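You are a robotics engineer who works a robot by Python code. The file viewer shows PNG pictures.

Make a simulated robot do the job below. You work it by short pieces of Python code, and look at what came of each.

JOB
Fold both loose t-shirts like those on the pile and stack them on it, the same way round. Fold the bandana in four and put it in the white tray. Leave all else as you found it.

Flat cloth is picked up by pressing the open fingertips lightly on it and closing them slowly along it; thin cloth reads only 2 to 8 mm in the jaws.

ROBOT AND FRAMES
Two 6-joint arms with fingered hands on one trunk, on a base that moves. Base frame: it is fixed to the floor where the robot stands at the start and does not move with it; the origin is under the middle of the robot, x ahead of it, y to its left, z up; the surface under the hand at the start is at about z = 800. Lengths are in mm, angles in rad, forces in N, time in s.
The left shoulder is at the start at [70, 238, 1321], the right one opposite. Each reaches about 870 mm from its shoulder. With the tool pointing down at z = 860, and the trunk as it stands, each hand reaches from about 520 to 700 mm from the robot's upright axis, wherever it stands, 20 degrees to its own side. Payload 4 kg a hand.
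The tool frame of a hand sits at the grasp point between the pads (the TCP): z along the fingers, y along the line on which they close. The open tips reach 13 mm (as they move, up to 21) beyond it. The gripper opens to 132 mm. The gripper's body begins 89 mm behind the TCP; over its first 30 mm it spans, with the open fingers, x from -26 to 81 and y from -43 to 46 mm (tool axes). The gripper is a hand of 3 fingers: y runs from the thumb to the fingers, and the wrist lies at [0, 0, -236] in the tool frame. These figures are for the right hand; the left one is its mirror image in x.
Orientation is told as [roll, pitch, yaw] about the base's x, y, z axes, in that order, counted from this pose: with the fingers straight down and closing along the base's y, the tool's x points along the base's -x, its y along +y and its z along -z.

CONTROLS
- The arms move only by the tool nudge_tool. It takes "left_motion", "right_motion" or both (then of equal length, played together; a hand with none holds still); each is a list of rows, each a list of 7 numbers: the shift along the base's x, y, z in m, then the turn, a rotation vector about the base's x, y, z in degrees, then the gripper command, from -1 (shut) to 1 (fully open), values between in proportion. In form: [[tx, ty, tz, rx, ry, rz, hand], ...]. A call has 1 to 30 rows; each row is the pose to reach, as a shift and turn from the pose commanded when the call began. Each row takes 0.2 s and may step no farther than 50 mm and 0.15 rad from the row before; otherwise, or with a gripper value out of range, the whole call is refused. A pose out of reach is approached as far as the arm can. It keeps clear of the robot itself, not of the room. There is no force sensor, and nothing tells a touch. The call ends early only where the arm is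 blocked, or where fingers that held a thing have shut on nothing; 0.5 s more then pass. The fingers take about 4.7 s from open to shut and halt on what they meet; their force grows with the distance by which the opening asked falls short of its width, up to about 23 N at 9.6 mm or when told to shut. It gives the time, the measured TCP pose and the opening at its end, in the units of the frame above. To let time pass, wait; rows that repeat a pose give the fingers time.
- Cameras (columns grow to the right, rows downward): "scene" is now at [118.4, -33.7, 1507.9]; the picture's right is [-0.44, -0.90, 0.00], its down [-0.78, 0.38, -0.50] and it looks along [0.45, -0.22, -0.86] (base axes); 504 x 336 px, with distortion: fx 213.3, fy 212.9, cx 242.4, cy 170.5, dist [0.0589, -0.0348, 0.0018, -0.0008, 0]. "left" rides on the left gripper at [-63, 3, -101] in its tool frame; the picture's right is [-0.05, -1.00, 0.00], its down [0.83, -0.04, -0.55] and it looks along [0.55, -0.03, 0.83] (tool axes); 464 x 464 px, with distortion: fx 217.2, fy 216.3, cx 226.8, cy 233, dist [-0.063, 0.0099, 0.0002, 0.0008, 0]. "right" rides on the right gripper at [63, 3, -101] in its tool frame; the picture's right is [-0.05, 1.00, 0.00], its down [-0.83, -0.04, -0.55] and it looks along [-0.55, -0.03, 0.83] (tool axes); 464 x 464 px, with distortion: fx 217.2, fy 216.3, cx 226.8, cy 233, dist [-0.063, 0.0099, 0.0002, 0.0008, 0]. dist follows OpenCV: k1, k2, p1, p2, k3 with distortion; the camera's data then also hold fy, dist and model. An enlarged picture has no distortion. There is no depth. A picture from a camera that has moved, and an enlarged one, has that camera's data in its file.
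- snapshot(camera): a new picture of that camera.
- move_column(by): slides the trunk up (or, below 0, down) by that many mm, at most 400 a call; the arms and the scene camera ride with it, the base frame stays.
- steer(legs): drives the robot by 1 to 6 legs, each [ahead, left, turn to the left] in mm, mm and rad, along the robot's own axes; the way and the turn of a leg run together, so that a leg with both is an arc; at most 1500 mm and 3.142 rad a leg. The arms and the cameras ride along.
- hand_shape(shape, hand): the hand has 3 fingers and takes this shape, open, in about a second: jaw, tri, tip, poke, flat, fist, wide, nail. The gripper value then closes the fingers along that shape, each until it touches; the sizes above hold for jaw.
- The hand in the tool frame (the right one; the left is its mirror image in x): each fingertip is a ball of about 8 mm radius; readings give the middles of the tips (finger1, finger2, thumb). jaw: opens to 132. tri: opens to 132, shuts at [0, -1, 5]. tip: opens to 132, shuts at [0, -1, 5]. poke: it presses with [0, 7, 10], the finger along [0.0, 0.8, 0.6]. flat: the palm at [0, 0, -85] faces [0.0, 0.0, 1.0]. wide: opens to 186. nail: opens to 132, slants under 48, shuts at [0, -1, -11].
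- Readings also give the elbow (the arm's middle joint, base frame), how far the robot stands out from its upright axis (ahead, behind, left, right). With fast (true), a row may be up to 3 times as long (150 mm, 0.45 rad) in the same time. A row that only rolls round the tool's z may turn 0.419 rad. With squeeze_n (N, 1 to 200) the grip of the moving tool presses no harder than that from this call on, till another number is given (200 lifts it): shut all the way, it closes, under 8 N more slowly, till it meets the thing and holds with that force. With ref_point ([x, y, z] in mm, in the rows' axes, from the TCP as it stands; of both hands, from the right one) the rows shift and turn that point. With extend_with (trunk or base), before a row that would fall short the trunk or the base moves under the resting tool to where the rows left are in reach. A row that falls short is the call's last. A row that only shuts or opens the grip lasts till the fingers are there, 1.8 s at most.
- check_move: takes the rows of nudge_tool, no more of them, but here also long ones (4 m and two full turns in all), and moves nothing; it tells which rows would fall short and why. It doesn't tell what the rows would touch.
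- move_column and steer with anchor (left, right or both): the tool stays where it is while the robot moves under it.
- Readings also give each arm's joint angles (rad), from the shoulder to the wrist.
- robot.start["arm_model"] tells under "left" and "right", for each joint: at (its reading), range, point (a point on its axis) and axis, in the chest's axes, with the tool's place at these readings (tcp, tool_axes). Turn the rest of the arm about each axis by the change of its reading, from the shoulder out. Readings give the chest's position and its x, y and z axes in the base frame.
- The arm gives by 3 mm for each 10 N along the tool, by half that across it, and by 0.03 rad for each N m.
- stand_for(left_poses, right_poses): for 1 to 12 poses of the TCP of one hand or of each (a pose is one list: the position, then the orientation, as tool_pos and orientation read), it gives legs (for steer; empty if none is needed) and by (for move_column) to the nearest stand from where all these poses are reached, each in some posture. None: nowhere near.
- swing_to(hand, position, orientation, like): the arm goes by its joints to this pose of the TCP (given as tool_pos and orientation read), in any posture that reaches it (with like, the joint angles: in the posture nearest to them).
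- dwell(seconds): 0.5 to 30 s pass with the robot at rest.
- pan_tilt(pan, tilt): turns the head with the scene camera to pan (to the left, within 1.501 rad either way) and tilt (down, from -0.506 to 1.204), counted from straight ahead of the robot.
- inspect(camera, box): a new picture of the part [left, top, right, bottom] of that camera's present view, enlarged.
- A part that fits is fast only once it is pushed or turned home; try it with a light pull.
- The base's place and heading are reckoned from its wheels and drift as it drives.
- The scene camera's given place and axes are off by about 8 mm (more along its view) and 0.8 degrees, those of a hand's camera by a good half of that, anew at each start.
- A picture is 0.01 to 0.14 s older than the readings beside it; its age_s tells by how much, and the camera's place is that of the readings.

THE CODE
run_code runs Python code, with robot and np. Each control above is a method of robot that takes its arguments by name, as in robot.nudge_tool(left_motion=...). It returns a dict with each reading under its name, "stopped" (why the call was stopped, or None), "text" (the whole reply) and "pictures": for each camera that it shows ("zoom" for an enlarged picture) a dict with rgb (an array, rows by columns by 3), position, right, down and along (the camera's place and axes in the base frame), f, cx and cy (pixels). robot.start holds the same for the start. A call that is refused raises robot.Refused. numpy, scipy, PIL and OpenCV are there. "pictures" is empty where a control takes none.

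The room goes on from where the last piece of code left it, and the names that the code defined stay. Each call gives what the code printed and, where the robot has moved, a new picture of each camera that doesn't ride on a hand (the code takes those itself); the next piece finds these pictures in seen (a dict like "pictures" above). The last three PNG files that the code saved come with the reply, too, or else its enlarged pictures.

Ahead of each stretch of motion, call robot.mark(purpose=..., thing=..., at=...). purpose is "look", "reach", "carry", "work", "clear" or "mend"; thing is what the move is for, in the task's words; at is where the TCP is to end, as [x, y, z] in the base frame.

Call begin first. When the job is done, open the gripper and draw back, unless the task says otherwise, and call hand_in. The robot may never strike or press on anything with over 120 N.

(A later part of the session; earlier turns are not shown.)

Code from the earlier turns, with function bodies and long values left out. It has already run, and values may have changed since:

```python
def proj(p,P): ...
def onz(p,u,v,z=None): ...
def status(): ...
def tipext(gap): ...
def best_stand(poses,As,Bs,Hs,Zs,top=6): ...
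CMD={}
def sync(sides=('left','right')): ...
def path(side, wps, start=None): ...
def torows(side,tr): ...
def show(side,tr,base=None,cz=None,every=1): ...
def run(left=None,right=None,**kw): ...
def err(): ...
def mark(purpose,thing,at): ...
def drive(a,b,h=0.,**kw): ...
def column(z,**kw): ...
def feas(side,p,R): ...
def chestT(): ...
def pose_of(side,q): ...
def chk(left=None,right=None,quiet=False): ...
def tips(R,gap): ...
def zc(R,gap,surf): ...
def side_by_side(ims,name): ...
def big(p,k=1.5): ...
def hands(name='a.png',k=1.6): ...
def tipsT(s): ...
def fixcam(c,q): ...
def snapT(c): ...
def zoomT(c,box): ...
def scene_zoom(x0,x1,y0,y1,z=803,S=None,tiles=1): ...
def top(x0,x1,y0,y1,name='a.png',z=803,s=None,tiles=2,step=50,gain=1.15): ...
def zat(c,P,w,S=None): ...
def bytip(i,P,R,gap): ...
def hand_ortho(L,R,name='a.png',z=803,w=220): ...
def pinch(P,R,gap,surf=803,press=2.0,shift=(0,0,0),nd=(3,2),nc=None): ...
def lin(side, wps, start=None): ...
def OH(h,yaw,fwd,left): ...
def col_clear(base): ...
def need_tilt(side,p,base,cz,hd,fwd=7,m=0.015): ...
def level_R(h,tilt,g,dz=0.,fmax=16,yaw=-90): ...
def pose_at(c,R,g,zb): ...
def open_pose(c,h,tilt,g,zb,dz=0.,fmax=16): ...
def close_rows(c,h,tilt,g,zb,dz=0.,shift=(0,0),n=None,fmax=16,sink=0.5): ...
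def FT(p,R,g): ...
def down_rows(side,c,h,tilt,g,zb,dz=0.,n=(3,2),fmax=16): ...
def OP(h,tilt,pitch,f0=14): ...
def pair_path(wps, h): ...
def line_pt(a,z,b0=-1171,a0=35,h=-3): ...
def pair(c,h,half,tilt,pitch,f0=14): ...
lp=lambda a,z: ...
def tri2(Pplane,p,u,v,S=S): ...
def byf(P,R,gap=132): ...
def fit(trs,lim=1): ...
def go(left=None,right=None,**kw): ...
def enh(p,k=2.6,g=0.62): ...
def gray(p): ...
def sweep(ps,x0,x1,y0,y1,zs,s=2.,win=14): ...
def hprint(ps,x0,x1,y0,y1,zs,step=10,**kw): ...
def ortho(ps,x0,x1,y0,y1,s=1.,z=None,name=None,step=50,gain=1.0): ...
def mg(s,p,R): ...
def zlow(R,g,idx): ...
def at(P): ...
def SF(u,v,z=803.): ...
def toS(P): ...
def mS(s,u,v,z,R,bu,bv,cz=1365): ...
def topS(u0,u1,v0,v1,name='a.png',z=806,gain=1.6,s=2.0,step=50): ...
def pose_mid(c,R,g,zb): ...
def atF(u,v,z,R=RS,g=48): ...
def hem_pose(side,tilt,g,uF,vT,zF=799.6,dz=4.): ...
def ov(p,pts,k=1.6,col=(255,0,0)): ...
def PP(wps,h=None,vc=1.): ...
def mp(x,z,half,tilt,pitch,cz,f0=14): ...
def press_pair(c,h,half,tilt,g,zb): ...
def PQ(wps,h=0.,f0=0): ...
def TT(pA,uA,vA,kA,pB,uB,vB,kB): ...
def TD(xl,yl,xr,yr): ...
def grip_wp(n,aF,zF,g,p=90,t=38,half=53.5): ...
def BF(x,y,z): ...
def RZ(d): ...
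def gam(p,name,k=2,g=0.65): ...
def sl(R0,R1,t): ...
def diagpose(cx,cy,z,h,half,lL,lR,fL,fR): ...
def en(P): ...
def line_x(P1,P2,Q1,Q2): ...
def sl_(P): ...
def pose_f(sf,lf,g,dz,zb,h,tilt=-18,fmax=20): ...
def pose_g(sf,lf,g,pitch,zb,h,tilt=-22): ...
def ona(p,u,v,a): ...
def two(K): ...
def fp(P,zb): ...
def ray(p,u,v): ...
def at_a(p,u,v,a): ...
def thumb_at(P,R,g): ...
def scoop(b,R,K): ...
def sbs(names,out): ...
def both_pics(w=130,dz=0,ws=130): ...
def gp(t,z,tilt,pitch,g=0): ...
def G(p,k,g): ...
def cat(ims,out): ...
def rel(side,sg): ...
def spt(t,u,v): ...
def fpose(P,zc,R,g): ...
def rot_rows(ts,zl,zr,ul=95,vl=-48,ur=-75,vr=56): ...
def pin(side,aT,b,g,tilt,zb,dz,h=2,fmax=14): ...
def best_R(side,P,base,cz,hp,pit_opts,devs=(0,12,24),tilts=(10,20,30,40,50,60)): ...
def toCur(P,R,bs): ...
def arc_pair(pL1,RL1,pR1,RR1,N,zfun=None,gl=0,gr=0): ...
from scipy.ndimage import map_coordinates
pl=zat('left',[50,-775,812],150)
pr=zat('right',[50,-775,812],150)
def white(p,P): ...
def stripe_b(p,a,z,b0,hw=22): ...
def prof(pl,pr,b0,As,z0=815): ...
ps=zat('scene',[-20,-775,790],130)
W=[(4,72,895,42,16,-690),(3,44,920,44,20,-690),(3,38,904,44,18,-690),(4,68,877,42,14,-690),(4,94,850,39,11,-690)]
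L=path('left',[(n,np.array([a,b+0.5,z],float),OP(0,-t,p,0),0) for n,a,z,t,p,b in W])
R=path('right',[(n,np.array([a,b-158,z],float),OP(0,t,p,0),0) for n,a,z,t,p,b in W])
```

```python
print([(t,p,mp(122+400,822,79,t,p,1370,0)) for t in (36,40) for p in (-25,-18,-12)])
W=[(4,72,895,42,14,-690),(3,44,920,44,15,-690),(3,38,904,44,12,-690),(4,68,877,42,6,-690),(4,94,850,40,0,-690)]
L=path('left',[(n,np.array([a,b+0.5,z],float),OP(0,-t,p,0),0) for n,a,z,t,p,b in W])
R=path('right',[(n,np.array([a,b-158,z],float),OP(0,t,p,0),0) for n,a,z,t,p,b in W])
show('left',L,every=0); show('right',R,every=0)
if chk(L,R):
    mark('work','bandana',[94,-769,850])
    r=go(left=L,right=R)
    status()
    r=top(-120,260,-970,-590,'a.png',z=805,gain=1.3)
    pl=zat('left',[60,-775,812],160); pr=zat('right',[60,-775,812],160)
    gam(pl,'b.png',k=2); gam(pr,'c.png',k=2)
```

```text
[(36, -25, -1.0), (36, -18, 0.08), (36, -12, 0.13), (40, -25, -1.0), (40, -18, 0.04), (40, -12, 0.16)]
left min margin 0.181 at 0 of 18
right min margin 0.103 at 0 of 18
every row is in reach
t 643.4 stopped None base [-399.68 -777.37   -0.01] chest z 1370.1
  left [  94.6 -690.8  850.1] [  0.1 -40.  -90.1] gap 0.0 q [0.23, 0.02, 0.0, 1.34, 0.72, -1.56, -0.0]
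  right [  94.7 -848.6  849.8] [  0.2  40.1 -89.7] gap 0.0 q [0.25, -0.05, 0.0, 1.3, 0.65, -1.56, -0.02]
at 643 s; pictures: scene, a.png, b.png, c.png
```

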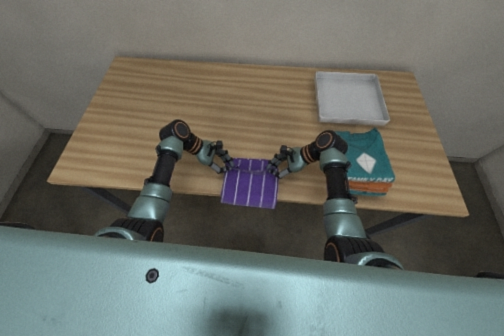

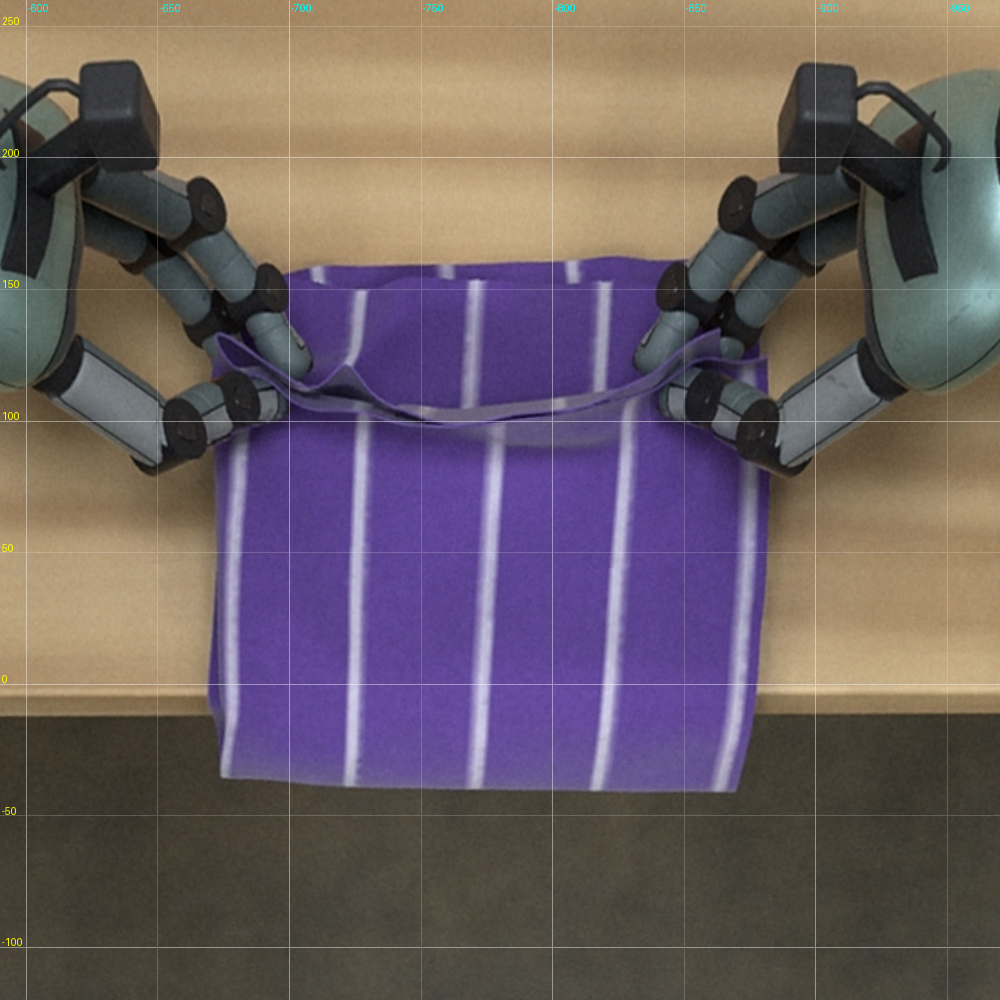

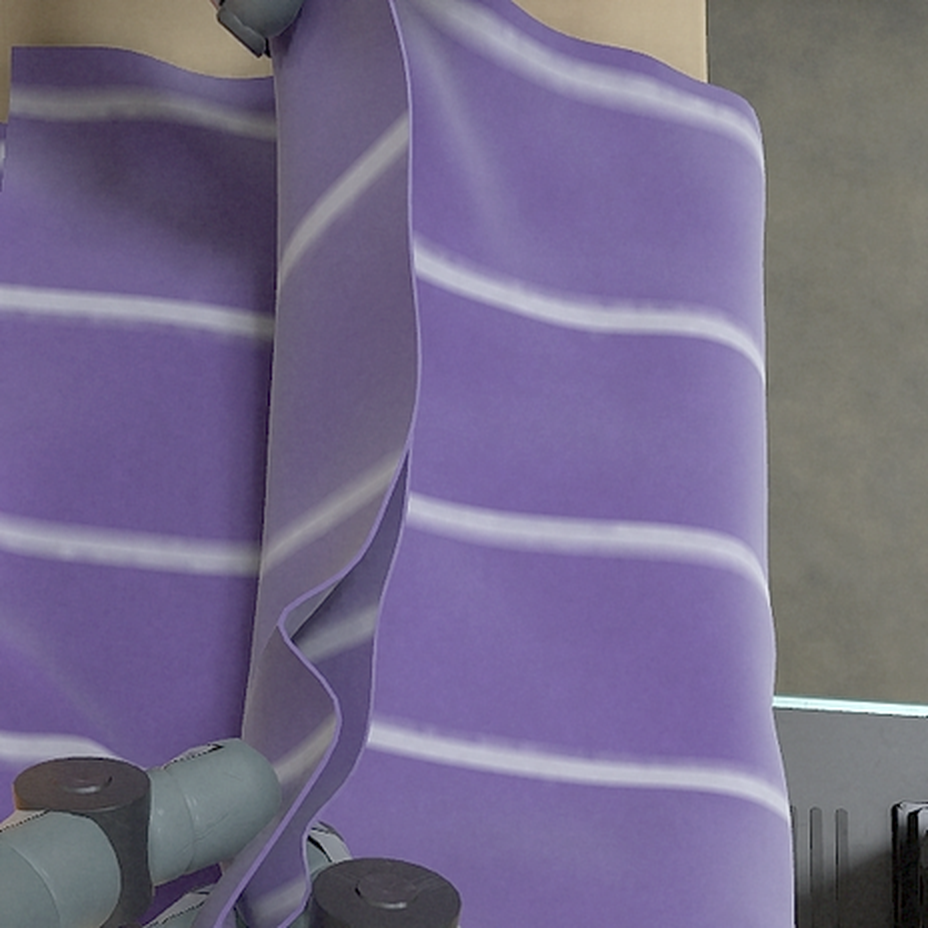

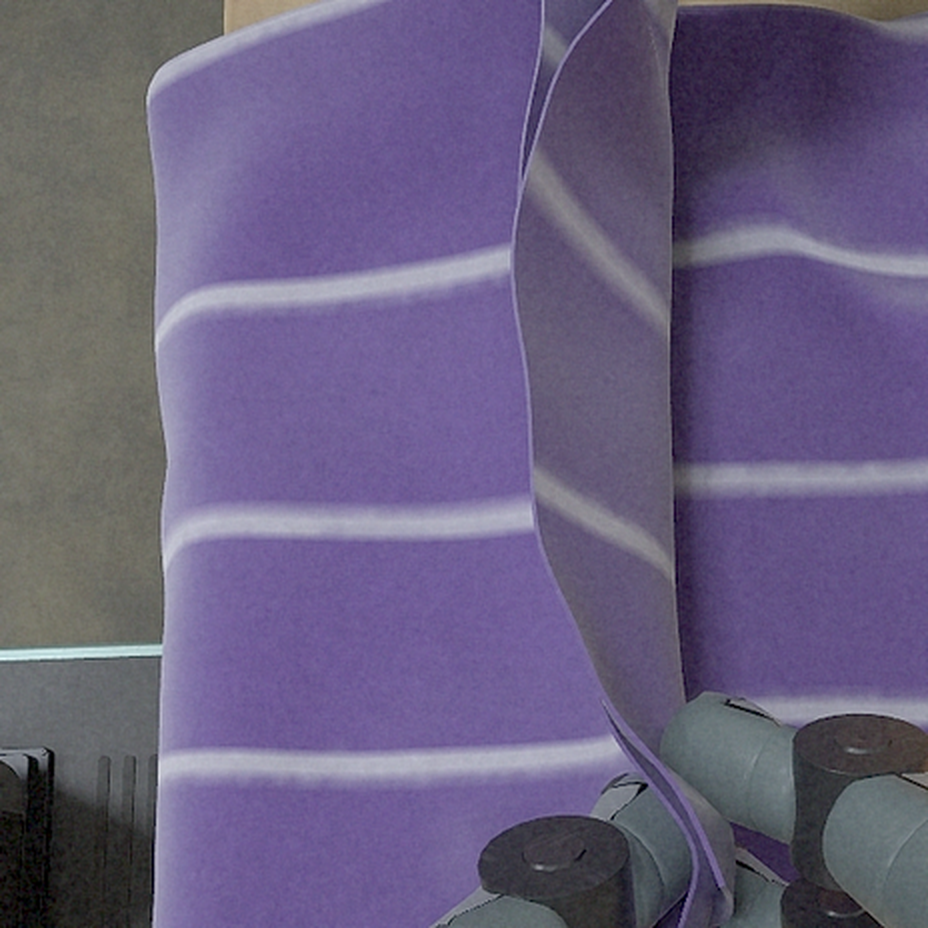

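```python
print('end -800',TT(pl,408,122,2,pr,536,474,2))
print('end -750',TT(pl,402,463,2,pr,531,165,2))
print('sil -800',TT(pl,281,275,2,pr,673,572,2))
print('sil -750',TT(pl,263,556,2,pr,669,320,2))
print('mid -800',TT(pl,345,187,2,pr,603,518,2))
print('mid -750',TT(pl,330,508,2,pr,597,245,2))
for b0 in (-725,-773,-822):
    print(b0,[(a,float(z)) for a,b,z in prof(pl,pr,b0,[-5,0,10,20,30,40,50,60,70])])
```

```text
end -800 (array([  77.4, -799.2,  857.8]), array([1.9, 2. ]))
end -750 (array([  76.8, -751. ,  854.2]), array([3. , 2.9]))
sil -800 (array([  94.5, -800.9,  830. ]), array([2.5, 2.7]))
sil -750 (array([  95.5, -753.2,  824.9]), array([2.5, 2.5]))
mid -800 (array([  85.1, -800.1,  847. ]), array([1.8, 2. ]))
mid -750 (array([  85.2, -752.3,  840.9]), array([1.4, 1.4]))
-725 [(-5, nan), (0, nan), (10, 802.9), (20, 802.9), (30, 803.3), (40, 804.7), (50, 806.4), (60, 808.6), (70, 820.9)]
-773 [(-5, nan), (0, nan), (10, 802.8), (20, 802.6), (30, 802.0), (40, 801.4), (50, 801.8), (60, 803.3), (70, 811.3)]
-822 [(-5, nan), (0, nan), (10, 802.4), (20, 801.4), (30, 800.9), (40, 802.1), (50, 804.3), (60, 806.8), (70, 823.0)]
at 643 s; pictures: none, as the robot has not moved
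```

```python
W=[(6,125,829,38,-10,-690)]
L=path('left',[(n,np.array([a,b+0.5,z],float),OP(0,-t,p,0),0) for n,a,z,t,p,b in W])
R=path('right',[(n,np.array([a-3,b-158,z],float),OP(0,t,p,0),0) for n,a,z,t,p,b in W])
show('left',L,every=0); show('right',R,every=0)
print(L[-1][0]+tips(L[-1][1],0))
if chk(L,R):
    mark('work','bandana',[124,-769,829])
    r=go(left=L,right=R)
    status()
    r=top(-120,260,-970,-590,'a.png',z=805,gain=1.3)
    pl=zat('left',[90,-775,812],160); pr=zat('right',[90,-775,812],160)
    gam(pl,'b.png',k=2); gam(pr,'c.png',k=2)
```

```text
left min margin 0.175 at 5 of 6
right min margin 0.117 at 5 of 6
[[ 130.91 -683.12  816.45]
 [ 133.48 -702.03  831.01]
 [ 115.59 -691.96  827.46]]
every row is in reach
t 645.7 stopped None base [-399.68 -777.37   -0.01] chest z 1370.1
  left [ 125.2 -690.6  829.6] [-12.7 -37.2 -82.3] gap 0.0 q [0.48, 0.01, 0.0, 0.92, 0.67, -1.56, 0.01]
  right [ 121.8 -849.   829. ] [-12.6  37.2 -97.7] gap 0.0 q [0.49, -0.06, 0.0, 0.89, 0.61, -1.54, 0.01]
at 646 s; pictures: scene, a.png, b.png, c.png
```

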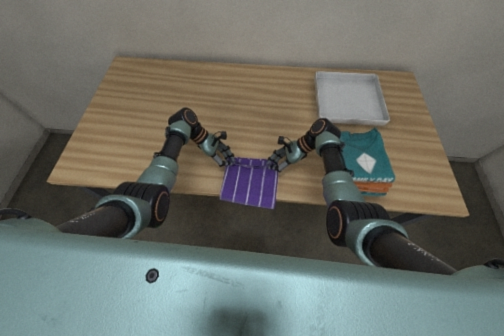

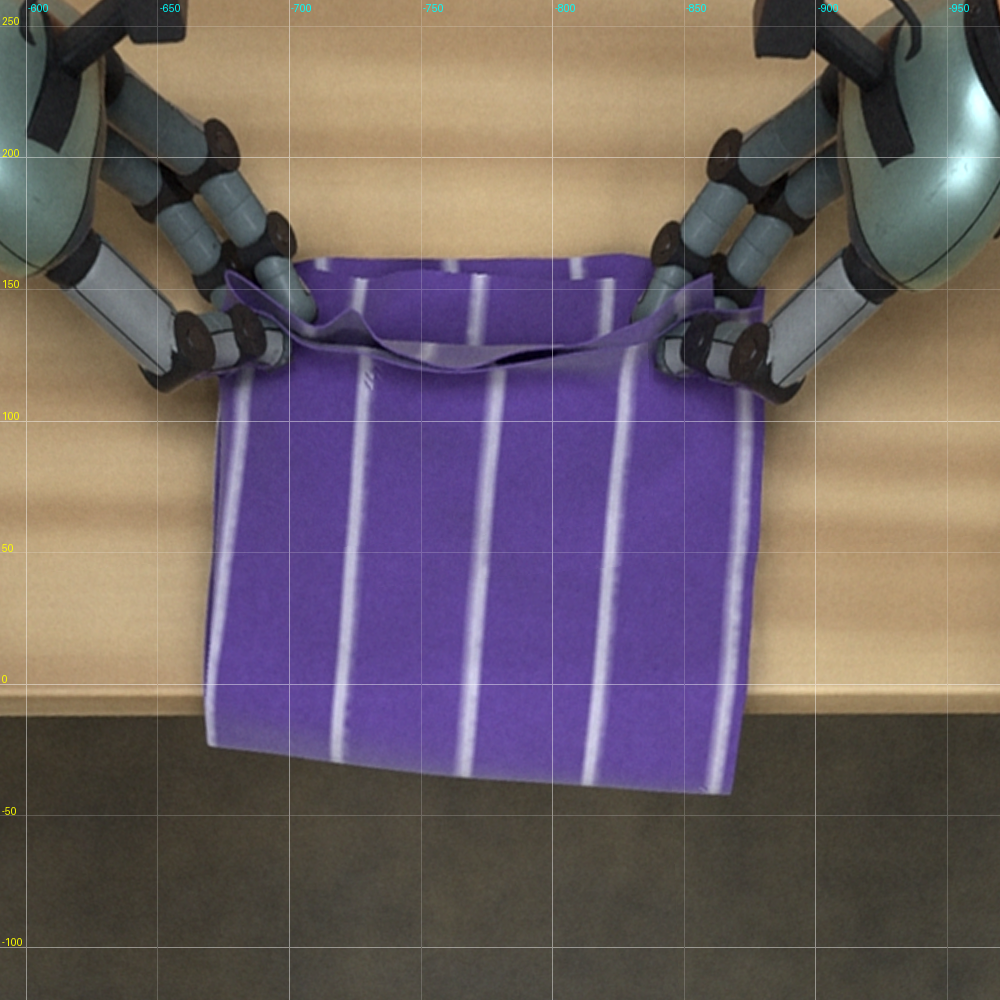

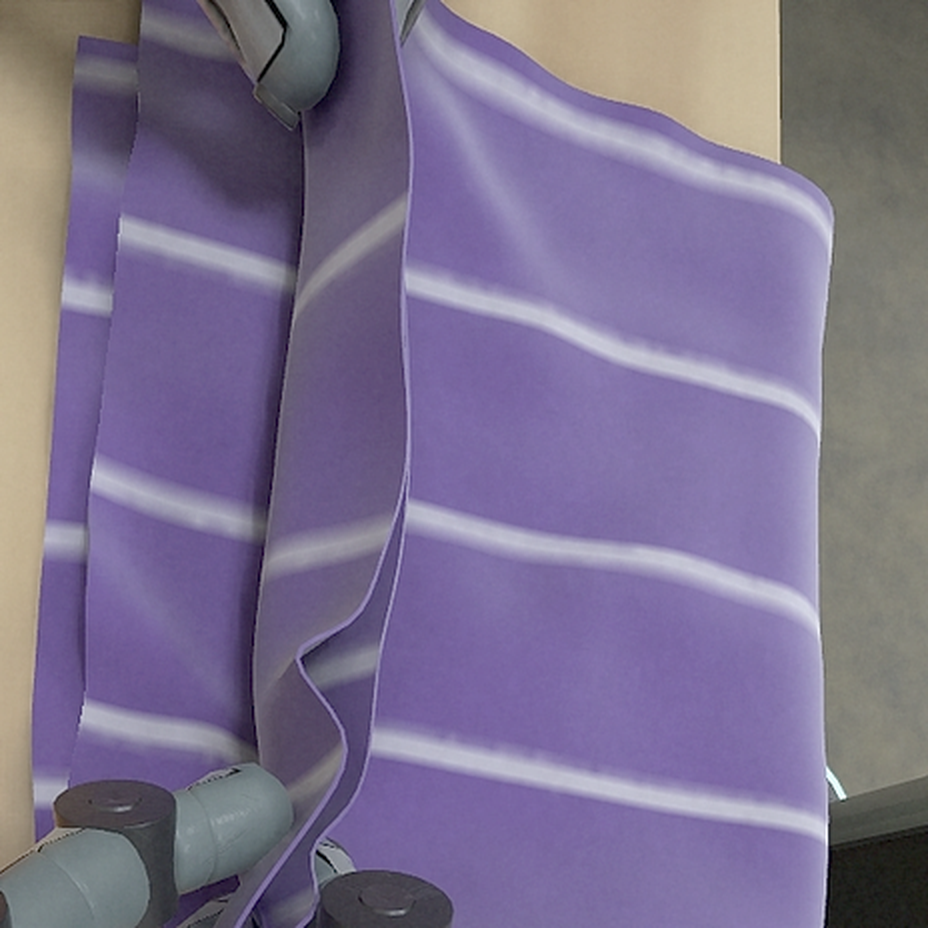

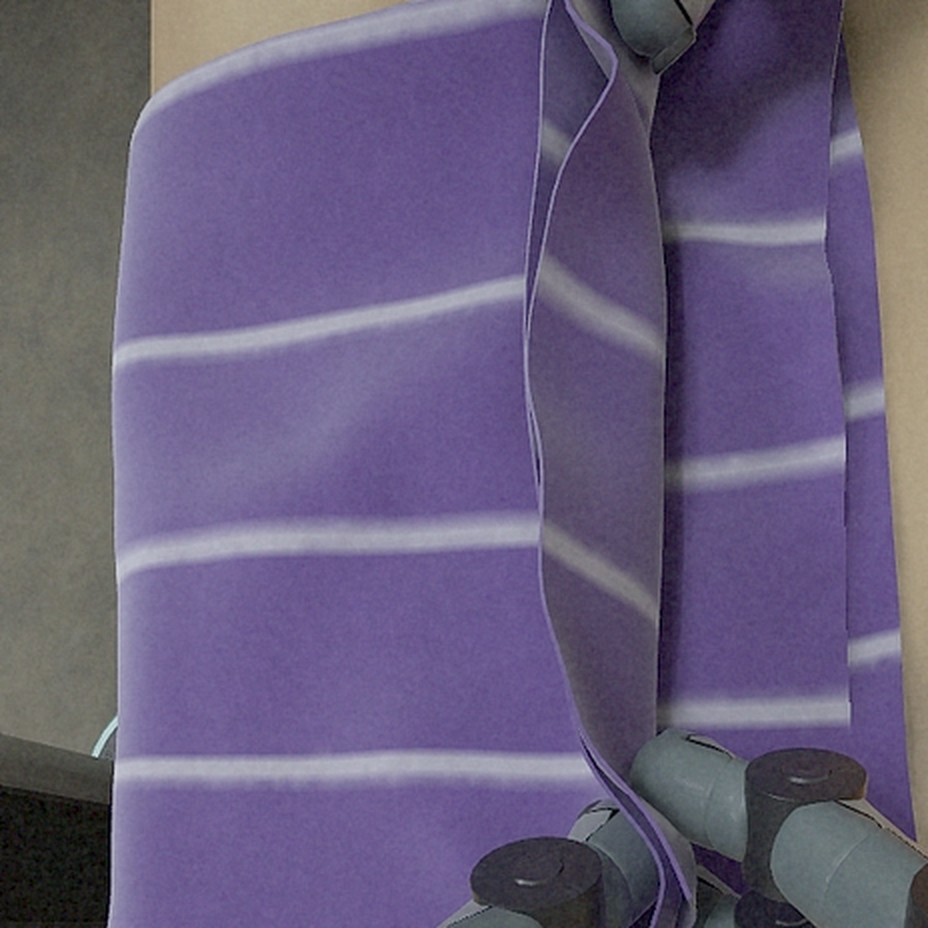

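```python
print('end -800',TT(pl,404,207,2,pr,544,534,2))
print('end -750',TT(pl,391,530,2,pr,541,270,2))
print('sil -800',TT(pl,298,305,2,pr,659,607,2))
print('sil -750',TT(pl,265,565,2,pr,665,348,2))
for b0 in (-724,-772,-822):
    print(b0,[(a,float(z)) for a,b,z in prof(pl,pr,b0,[0,10,20,40,60,70,80,90,100])])
print('far top-layer',TT(pl,121,228,2,pr,850,712,2),TT(pl,95,468,2,pr,846,450,2),TT(pl,83,715,2,pr,826,233,2))
print('far bottom',TT(pl,62,293,2,pr,899,642,2),TT(pl,46,540,2,pr,883,396,2))
r=top(60,200,-900,-650,'a.png',z=825,gain=1.4)
```

```text
end -800 (array([ 109.8, -798.7,  837.1]), array([1.3, 1.3]))
end -750 (array([ 108.6, -750.7,  830.9]), array([2.5, 2.4]))
sil -800 (array([ 122.2, -801.7,  813.1]), array([3.5, 3.6]))
sil -750 (array([ 125.6, -752.9,  811.7]), array([2.8, 2.7]))
-724 [(0, nan), (10, nan), (20, 800.2), (40, 799.7), (60, 800.7), (70, 801.1), (80, 801.7), (90, 802.6), (100, 807.6)]
-772 [(0, nan), (10, nan), (20, 802.7), (40, 803.7), (60, 800.4), (70, 799.2), (80, 799.2), (90, 799.3), (100, 807.1)]
-822 [(0, nan), (10, 800.7), (20, 800.2), (40, 799.4), (60, 800.9), (70, 801.7), (80, 800.9), (90, 800.2), (100, 808.6)]
far top-layer (array([ 154.6, -820.7,  801.3]), array([3.4, 3.4])) (array([ 156.7, -772. ,  802.2]), array([3.7, 3.7])) (array([ 156.1, -726.6,  799.5]), array([3. , 2.9]))
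far bottom (array([ 164.5, -807.8,  798.5]), array([2.6, 2.7])) (array([ 164.8, -759.7,  797.4]), array([3. , 2.9]))
at 646 s; pictures: a.png
```

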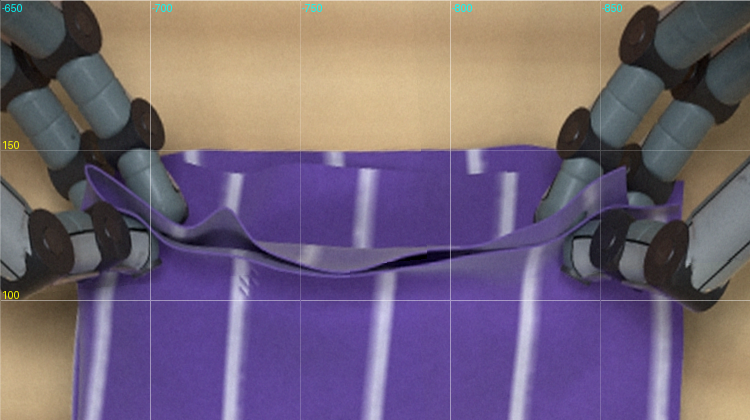

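```python
def relpath(side,sg):
    p0,R0=CMD[side][0].copy(),CMD[side][1]
    th=p0+tips(R0,0)[2]
    out=[]
    for n,da,z,g,t,pi in ((2,2,826,11,38,-6),(3,14,823,27,38,2),(3,30,822,43,38,8),(2,38,830,52,38,10)):
        Rr=OP(0,sg*t,pi,0)
        out.append((n,thumb_at(np.array([th[0]+da,th[1],z]),Rr,g),Rr,g))
    tr=lin(side,out)
    return tr
L1=relpath('left',-1); R1=relpath('right',1)
def onward(side,sg,tr,b):
    p,Rr,g=tr[-1][:3]
    W=[(4,np.array([p[0]-12,b+sg*-6,885.]),OP(0,sg*41,20,0),56),
       (6,np.array([40,b+sg*-14,905.]),OP(0,sg*46,50,0),60),
       (7,np.array([-95,b+sg*-22,845.]),OP(0,sg*47,82,0),60)]
    return path(side,W,start=(p,Rr,g))
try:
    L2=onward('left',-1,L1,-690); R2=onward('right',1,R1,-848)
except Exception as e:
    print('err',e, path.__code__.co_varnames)
L=L1+L2; R=R1+R2
for l in L:
    T_=l[0]+tips(l[1],l[2]); print(l[0],round(l[2]),'thumb',T_[2],'lowf',T_[:2][np.argmin(T_[:2,2])])
show('left',L,every=0); show('right',R,every=0)
ok=chk(L,R)
```

```text
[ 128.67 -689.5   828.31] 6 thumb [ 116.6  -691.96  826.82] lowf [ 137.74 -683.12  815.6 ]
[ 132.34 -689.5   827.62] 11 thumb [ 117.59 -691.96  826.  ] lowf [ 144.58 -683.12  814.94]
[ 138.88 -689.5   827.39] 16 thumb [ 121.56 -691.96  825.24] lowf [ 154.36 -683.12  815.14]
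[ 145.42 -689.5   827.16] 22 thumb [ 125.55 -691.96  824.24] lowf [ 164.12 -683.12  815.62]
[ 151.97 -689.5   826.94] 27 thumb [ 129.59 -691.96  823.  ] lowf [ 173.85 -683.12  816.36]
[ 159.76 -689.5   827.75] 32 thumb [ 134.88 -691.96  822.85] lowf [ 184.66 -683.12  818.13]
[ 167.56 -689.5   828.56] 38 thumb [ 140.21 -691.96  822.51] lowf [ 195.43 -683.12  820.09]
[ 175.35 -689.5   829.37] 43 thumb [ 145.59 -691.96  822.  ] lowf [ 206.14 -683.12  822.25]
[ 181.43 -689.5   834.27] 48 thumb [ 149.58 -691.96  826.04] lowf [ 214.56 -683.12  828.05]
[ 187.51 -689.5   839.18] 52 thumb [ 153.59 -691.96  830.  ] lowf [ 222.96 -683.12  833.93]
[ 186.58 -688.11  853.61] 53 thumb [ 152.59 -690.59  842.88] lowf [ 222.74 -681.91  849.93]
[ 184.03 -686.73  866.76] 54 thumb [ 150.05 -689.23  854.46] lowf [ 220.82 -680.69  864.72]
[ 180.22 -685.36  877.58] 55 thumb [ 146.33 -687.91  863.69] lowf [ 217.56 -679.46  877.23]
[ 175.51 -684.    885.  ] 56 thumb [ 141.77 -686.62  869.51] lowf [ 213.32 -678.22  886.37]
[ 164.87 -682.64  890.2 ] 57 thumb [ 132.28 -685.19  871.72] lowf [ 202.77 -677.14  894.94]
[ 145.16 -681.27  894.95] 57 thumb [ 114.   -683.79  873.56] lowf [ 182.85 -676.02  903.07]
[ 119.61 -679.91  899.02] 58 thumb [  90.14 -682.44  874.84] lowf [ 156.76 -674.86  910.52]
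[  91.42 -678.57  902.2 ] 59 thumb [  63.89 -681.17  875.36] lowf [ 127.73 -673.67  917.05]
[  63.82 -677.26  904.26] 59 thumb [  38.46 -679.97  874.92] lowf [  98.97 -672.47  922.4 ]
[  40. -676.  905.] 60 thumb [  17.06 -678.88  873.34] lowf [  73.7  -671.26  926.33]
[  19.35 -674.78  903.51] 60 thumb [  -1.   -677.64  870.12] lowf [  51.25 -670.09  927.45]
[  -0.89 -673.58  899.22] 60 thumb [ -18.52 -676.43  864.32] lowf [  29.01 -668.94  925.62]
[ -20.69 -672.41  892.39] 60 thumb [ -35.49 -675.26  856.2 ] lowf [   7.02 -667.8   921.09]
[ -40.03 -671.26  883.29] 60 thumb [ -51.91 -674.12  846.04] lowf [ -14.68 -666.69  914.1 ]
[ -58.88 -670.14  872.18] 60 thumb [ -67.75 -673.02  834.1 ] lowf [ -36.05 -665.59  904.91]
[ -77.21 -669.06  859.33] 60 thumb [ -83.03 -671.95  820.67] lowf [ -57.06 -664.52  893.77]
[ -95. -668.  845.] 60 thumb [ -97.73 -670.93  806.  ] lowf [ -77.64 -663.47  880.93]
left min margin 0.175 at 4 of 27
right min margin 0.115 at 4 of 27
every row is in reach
at 646 s; pictures: scene
```

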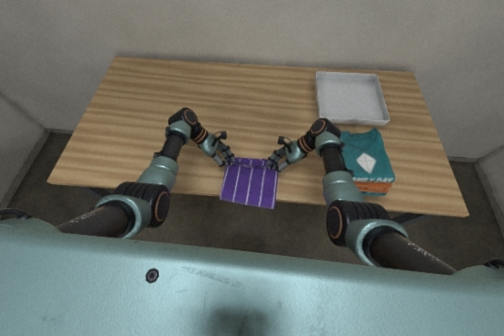

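```python
mark('clear','bandana',[175,-769,885])
r=go(left=L[:14],right=R[:14])
status()
r=top(-120,260,-970,-590,'a.png',z=805,gain=1.3)
hands('h.png')
```

```text
t 649.3 stopped None base [-399.68 -777.37   -0.01] chest z 1370.1
  left [ 175.9 -685.   885.3] [  25.6  -38.2 -106.5] gap 54.7 q [0.29, 0.04, 0.0, 1.32, 0.78, -1.34, -0.21]
  right [ 173.1 -855.1  885.3] [ 25.9  38.  -73.6] gap 55.4 q [0.3, -0.03, 0.0, 1.31, 0.71, -1.33, -0.21]
at 649 s; pictures: scene, a.png, h.png
```

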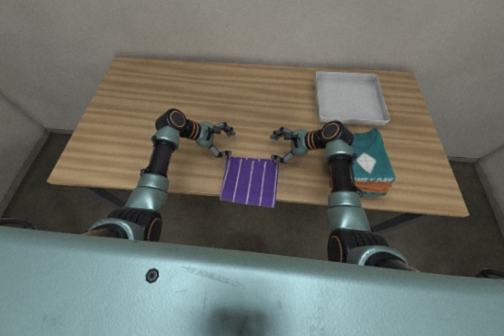

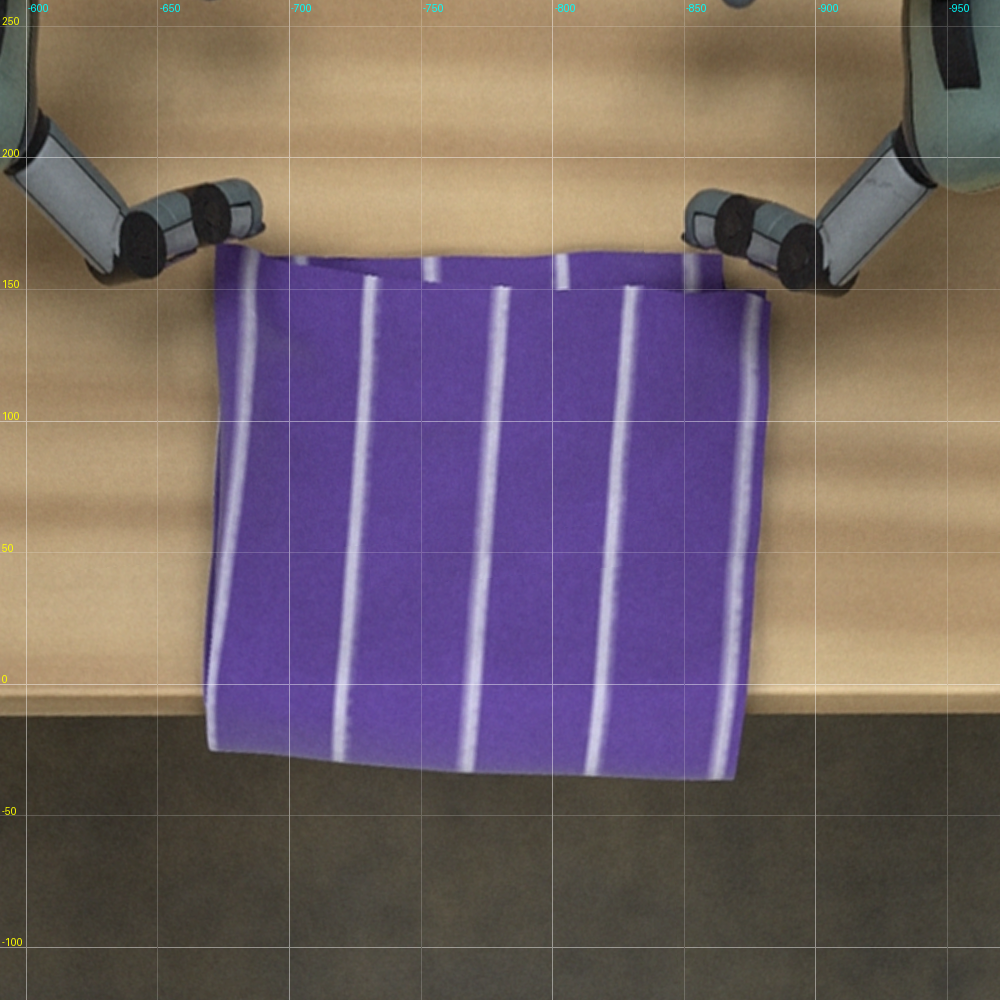

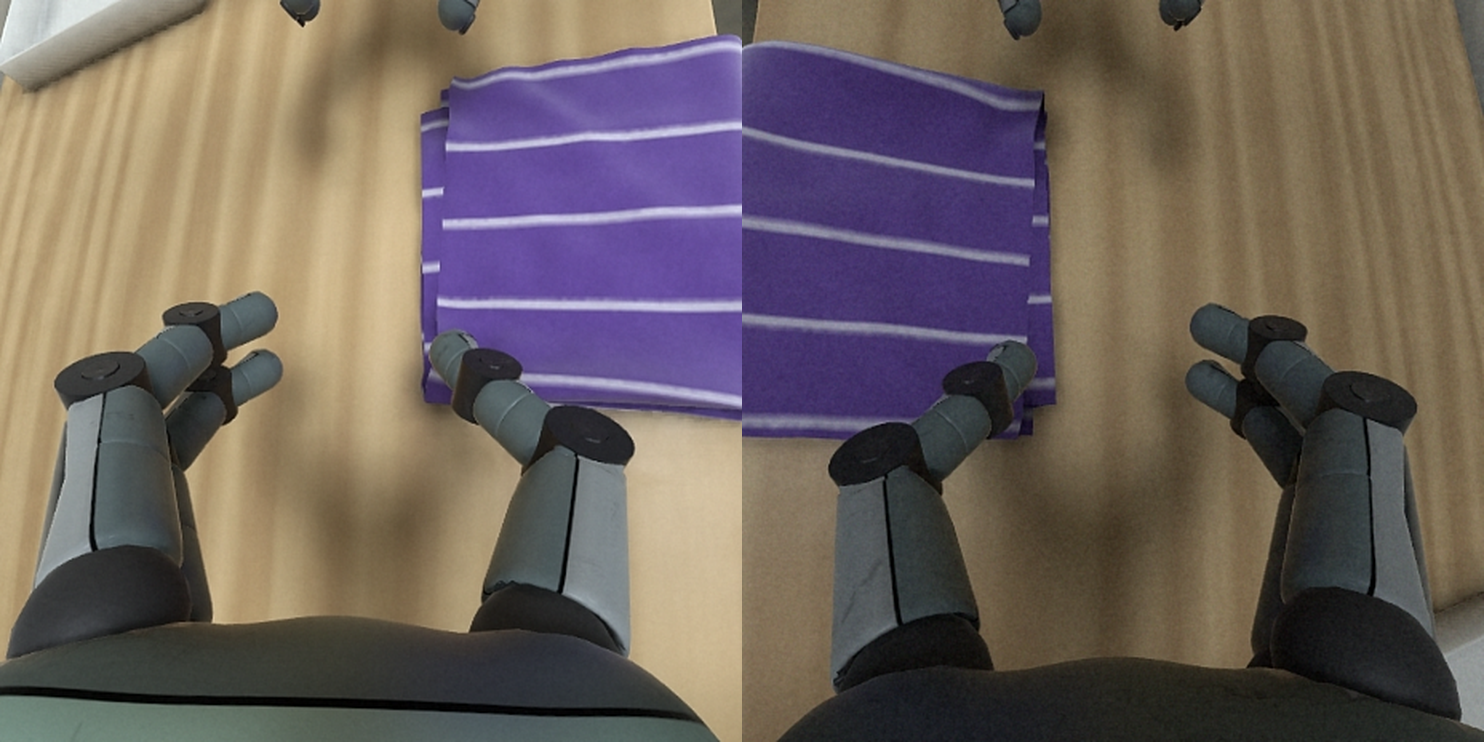

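```python
mark('reach','bandana',[-95,-769,845])
r=go(left=L[14:],right=R[14:])
status()
hands('h.png')
pl=zat('left',[-20,-740,785],120); pr=zat('right',[-20,-800,785],120)
gam(pl,'b.png',k=2); gam(pr,'c.png',k=2)
```

```text
t 653.3 stopped None base [-399.78 -777.39   -0.01] chest z 1370.1
  left [ -94.9 -669.4  845.4] [  84.5   -5.9 -136.6] gap 59.4 q [-0.6, 0.12, 0.0, 1.48, 2.15, -0.95, -2.26]
  right [ -95.4 -870.4  845.5] [ 84.4   5.9 -43.3] gap 59.4 q [-0.59, 0.06, 0.0, 1.49, 2.06, -0.95, -2.23]
at 653 s; pictures: scene, h.png, b.png, c.png
```

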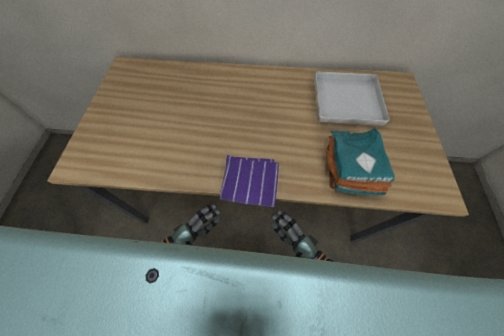

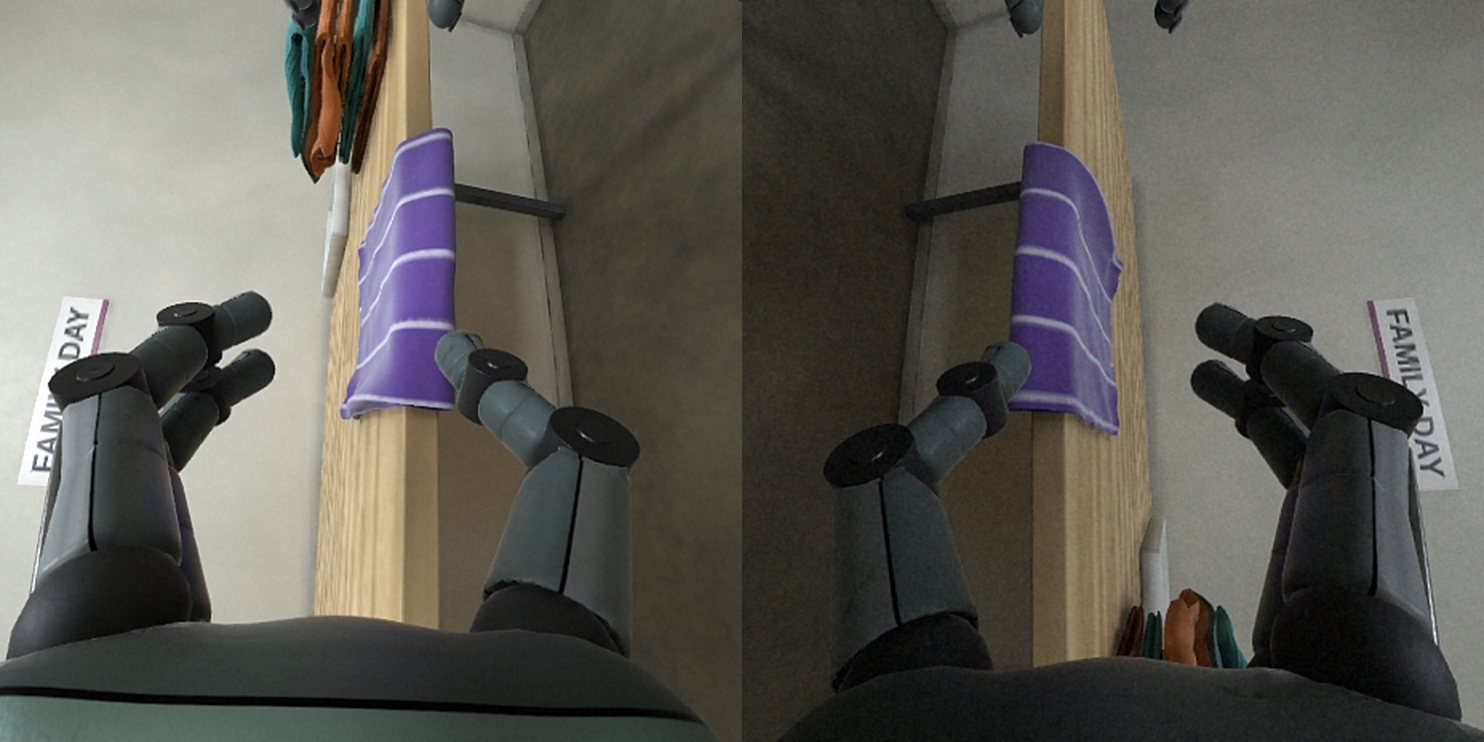

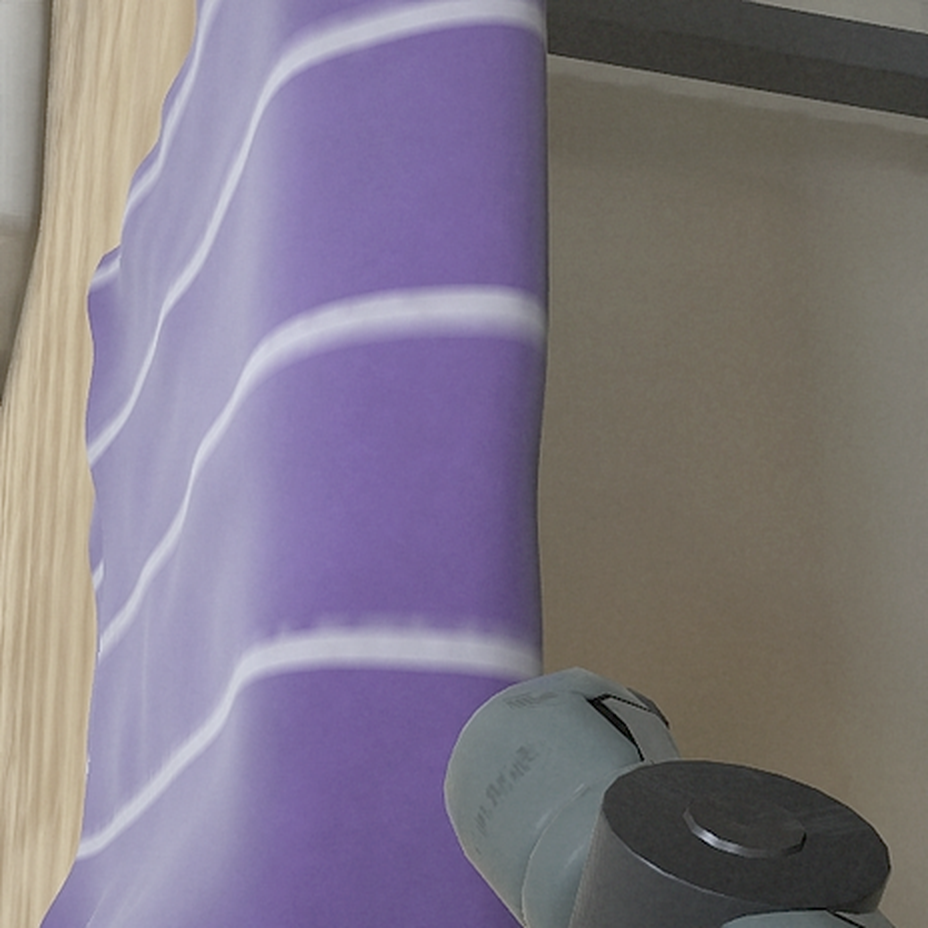

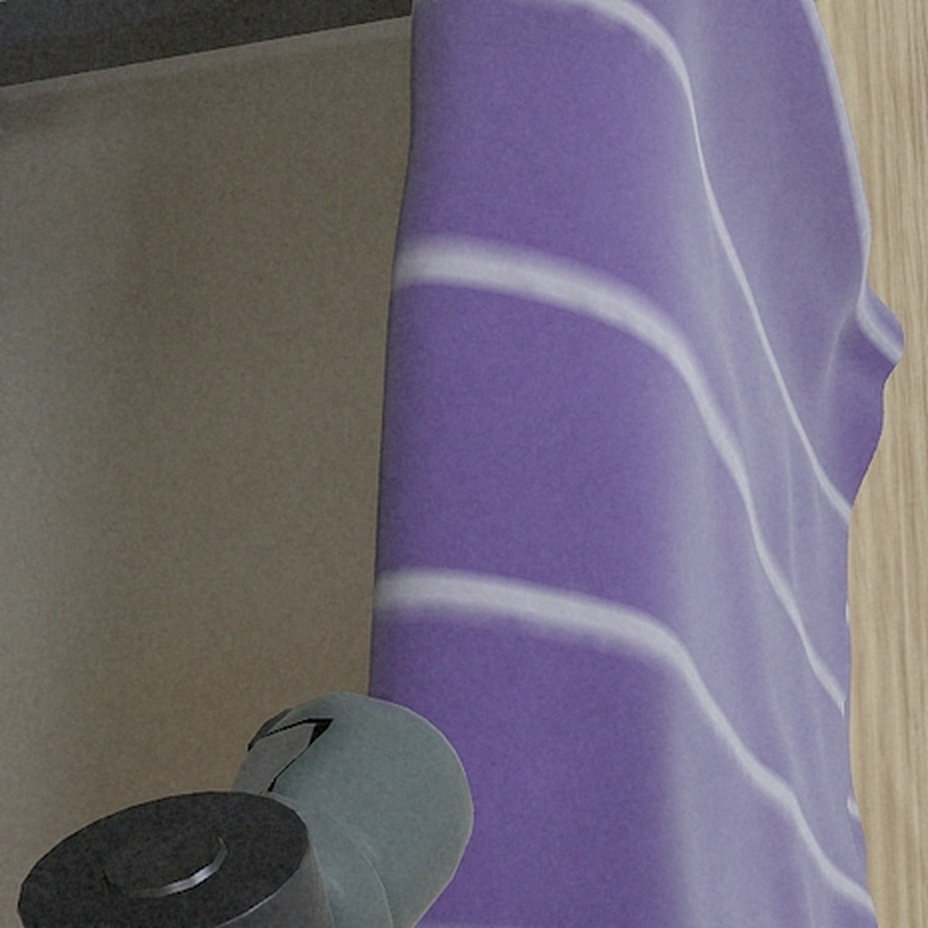

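```python
pl=zat('left',[-15,-760,780],190); pr=zat('right',[-15,-780,780],190)
def profz(pl,pr,b0,Zs,a0=-15):
    out=[]
    for z in Zs:
        a=a0;b=b0
        for it in range(6):
            l0,r0=stripe_b(pl,a,z,b),stripe_b(pr,a,z,b)
            l1,r1=stripe_b(pl,a+2,z,b),stripe_b(pr,a+2,z,b)
            d0,d1=l0-r0,l1-r1
            if not np.isfinite(d0+d1) or abs(d1-d0)<1e-3: a=np.nan;break
            a=a-np.clip(d0*2/(d1-d0),-8,8); b=(l0+r0)/2
        out.append((z,round(float(a),1),round(float(b),1)))
    return out
for b0 in (-718,-766,-814):
    print(b0,profz(pl,pr,b0,[800,795,790,785,780,775,770,766,762,758]))
from PIL import Image
zl=zat('left',[-10,-668,785],70); zr=zat('right',[-15,-868,785],70)
zl2=zat('left',[-15,-868,785],70); zr2=zat('right',[-10,-668,785],70)
def g_(p): return (255*(p['rgb']/255.)**0.65).astype(np.uint8)
Image.fromarray(np.vstack([np.hstack([g_(zl),g_(zr)]),np.hstack([g_(zl2),g_(zr2)])])).resize((1392,1392)).save('a.png')
print(pl['position'],pr['position'])
```

```text
-718 [(800, -7.6, -718.7), (795, -11.1, -718.0), (790, -13.4, -717.5), (785, -15.3, -717.1), (780, -16.1, -716.5), (775, -15.0, -715.9), (770, nan, -701.0), (766, nan, -700.2), (762, nan, -701.0), (758, nan, -718.0)]
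-766 [(800, -6.0, -768.6), (795, -11.0, -768.3), (790, -14.5, -767.6), (785, -17.1, -767.4), (780, -18.9, -767.1), (775, -19.7, -766.7), (770, nan, -758.5), (766, nan, -766.0), (762, nan, -766.0), (758, nan, -766.0)]
-814 [(800, -4.9, -816.9), (795, -9.6, -816.5), (790, -13.6, -816.2), (785, -16.9, -815.8), (780, -19.2, -815.6), (775, -19.3, -816.5), (770, nan, -817.4), (766, nan, -814.0), (762, nan, -814.0), (758, nan, -814.0)]
[-208.73 -636.43  862.17] [-208.56 -899.33  862.28]
at 653 s; pictures: a.png
```

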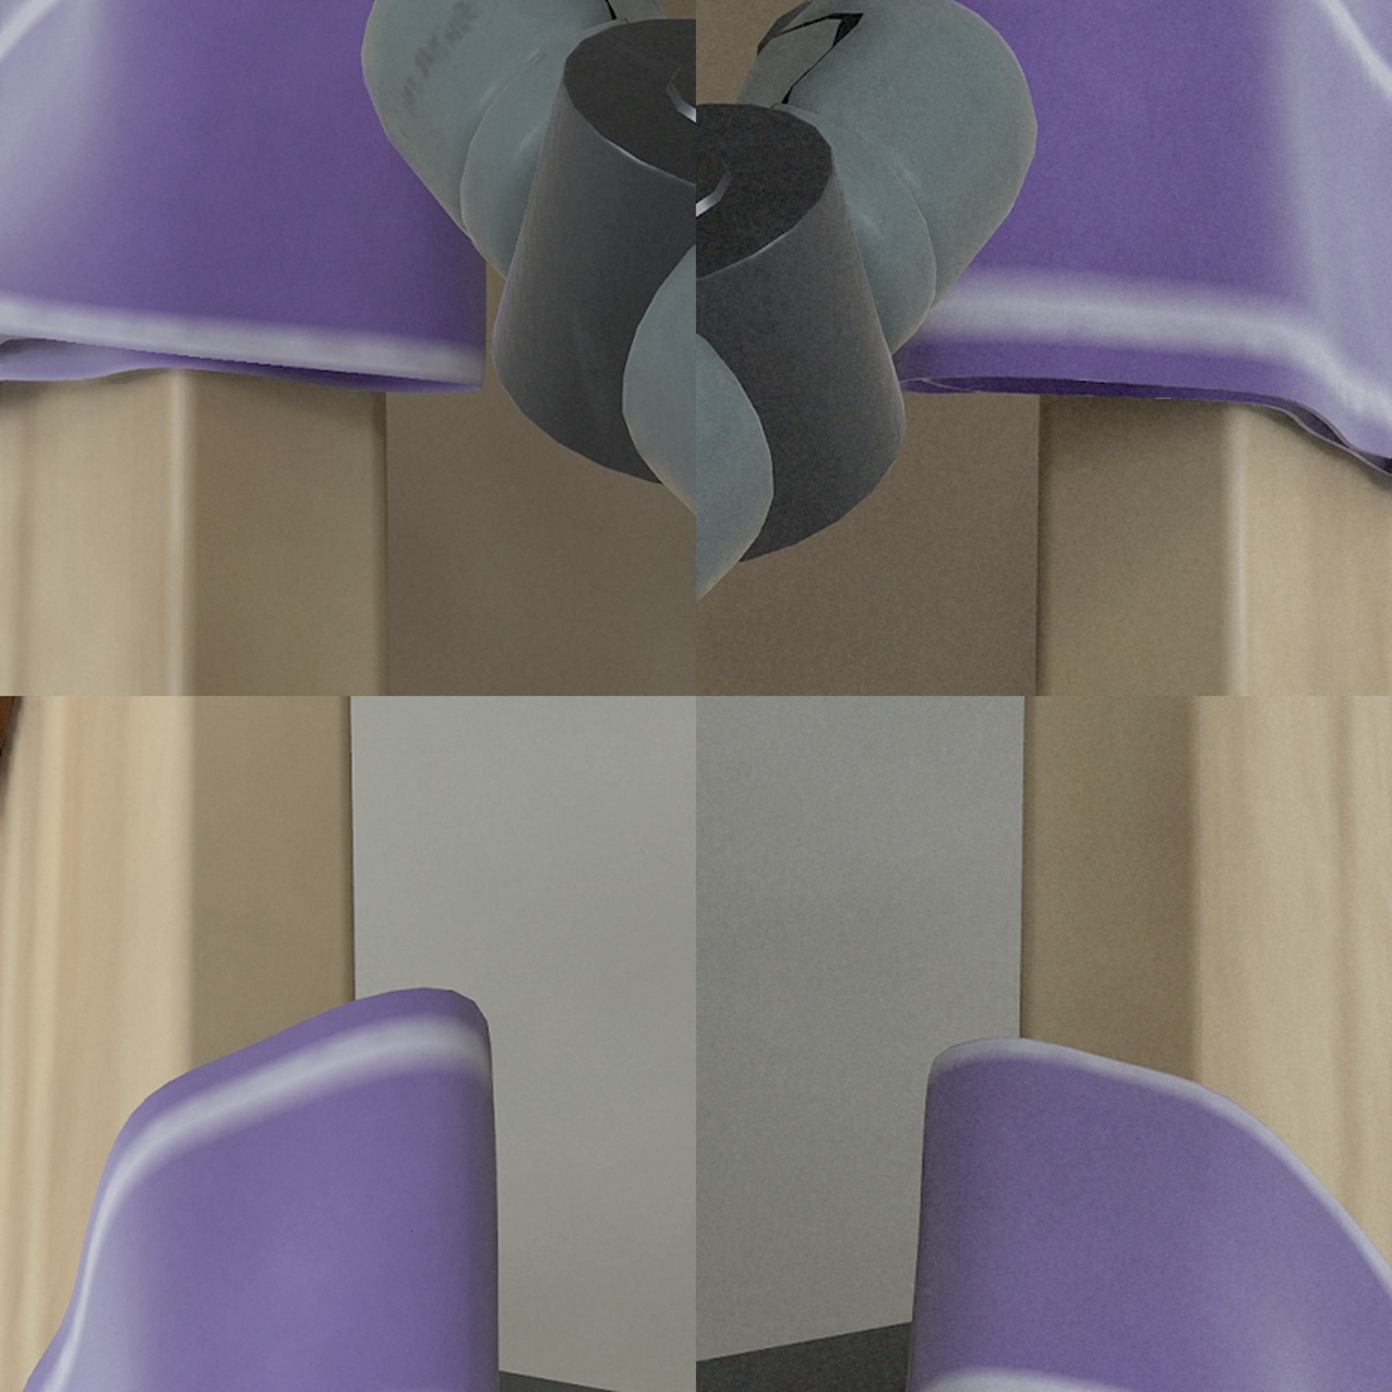

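```python
# table edges seen by the hand cameras (tiles are 464 px, shown x1.5)
def edge(p,u,v,z): return onz(p,u/1.5,v/1.5,z)
print('L top edge', edge(zl,182,500,800),' L lower edge',edge(zl,386,500,775))
print('R top edge', edge(zr,1236-696,500,800),' R lower edge',edge(zr,1039-696,500,775))
for a in (-4,-1,2):
    print(a,'L',at_a(zl,182/1.5,500/1.5,a)[2],at_a(zl,386/1.5,500/1.5,a)[2],'R',at_a(zr,(1236-696)/1.5,500/1.5,a)[2],at_a(zr,(1039-696)/1.5,500/1.5,a)[2])
print('nose L',at_a(zl,484/1.5,380/1.5,-10), 'nose R',at_a(zr,(900-696)/1.5,385/1.5,-13))
print('nose R from left cam',at_a(zl2,490/1.5,(1060-696)/1.5,-13),at_a(zl2,497/1.5,(1300-696)/1.5,-13))
print('nose L from right cam',at_a(zr2,(928-696)/1.5,(1080-696)/1.5,-10),at_a(zr2,(915-696)/1.5,(1250-696)/1.5,-10))
print('corner L',TT(zl,478/1.5,386/1.5,1,zr2,(932-696)/1.5,(1065-696)/1.5,1))
print('corner R',TT(zr,(903-696)/1.5,385/1.5,1,zl2,486/1.5,(1018-696)/1.5,1))
print('edge pt L',TT(zl,182/1.5,368/1.5,1,zr2,(1197-696)/1.5,(1082-696)/1.5,1))
r=top(-60,40,-920,-620,'a.png',z=800,gain=1.4)
print(tipsT('left'),tipsT('right'))
```

```text
L top edge [  -3.34 -652.34  800.  ]  L lower edge [   4.01 -654.    775.  ]
R top edge [   1.29 -883.64  800.  ]  R lower edge [   8.05 -882.1   775.  ]
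-4 L 800.2007630040396 778.2805353727239 R 801.5688369175678 779.8543238865416
-1 L 799.2927403735645 777.0512990068657 R 800.6784029583622 778.6454265946325
2 L 798.3847177430894 775.8220626410077 R 799.7879689991565 777.4365293027233
nose L [ -10.   -665.59  769.92] nose R [ -13.   -871.19  767.98]
nose R from left cam [ -13.   -873.69  765.92] [ -13.   -840.49  765.95]
nose L from right cam [ -10.   -669.06  771.21] [ -10.   -691.62  770.21]
corner L (array([  -8.5, -665.1,  770.4]), array([3.1, 2.9]))
corner R (array([ -18.8, -872. ,  770.1]), array([6. , 5.5]))
edge pt L (array([  -1. , -666.2,  799.6]), array([0.9, 0.7]))
[[ -95.51 -681.31  882.47]
 [ -77.86 -664.92  881.17]
 [ -97.08 -672.05  806.53]] [[ -95.62 -858.68  882.6 ]
 [ -78.36 -875.19  880.25]
 [ -97.44 -867.63  806.6 ]]
at 653 s; pictures: a.png
```

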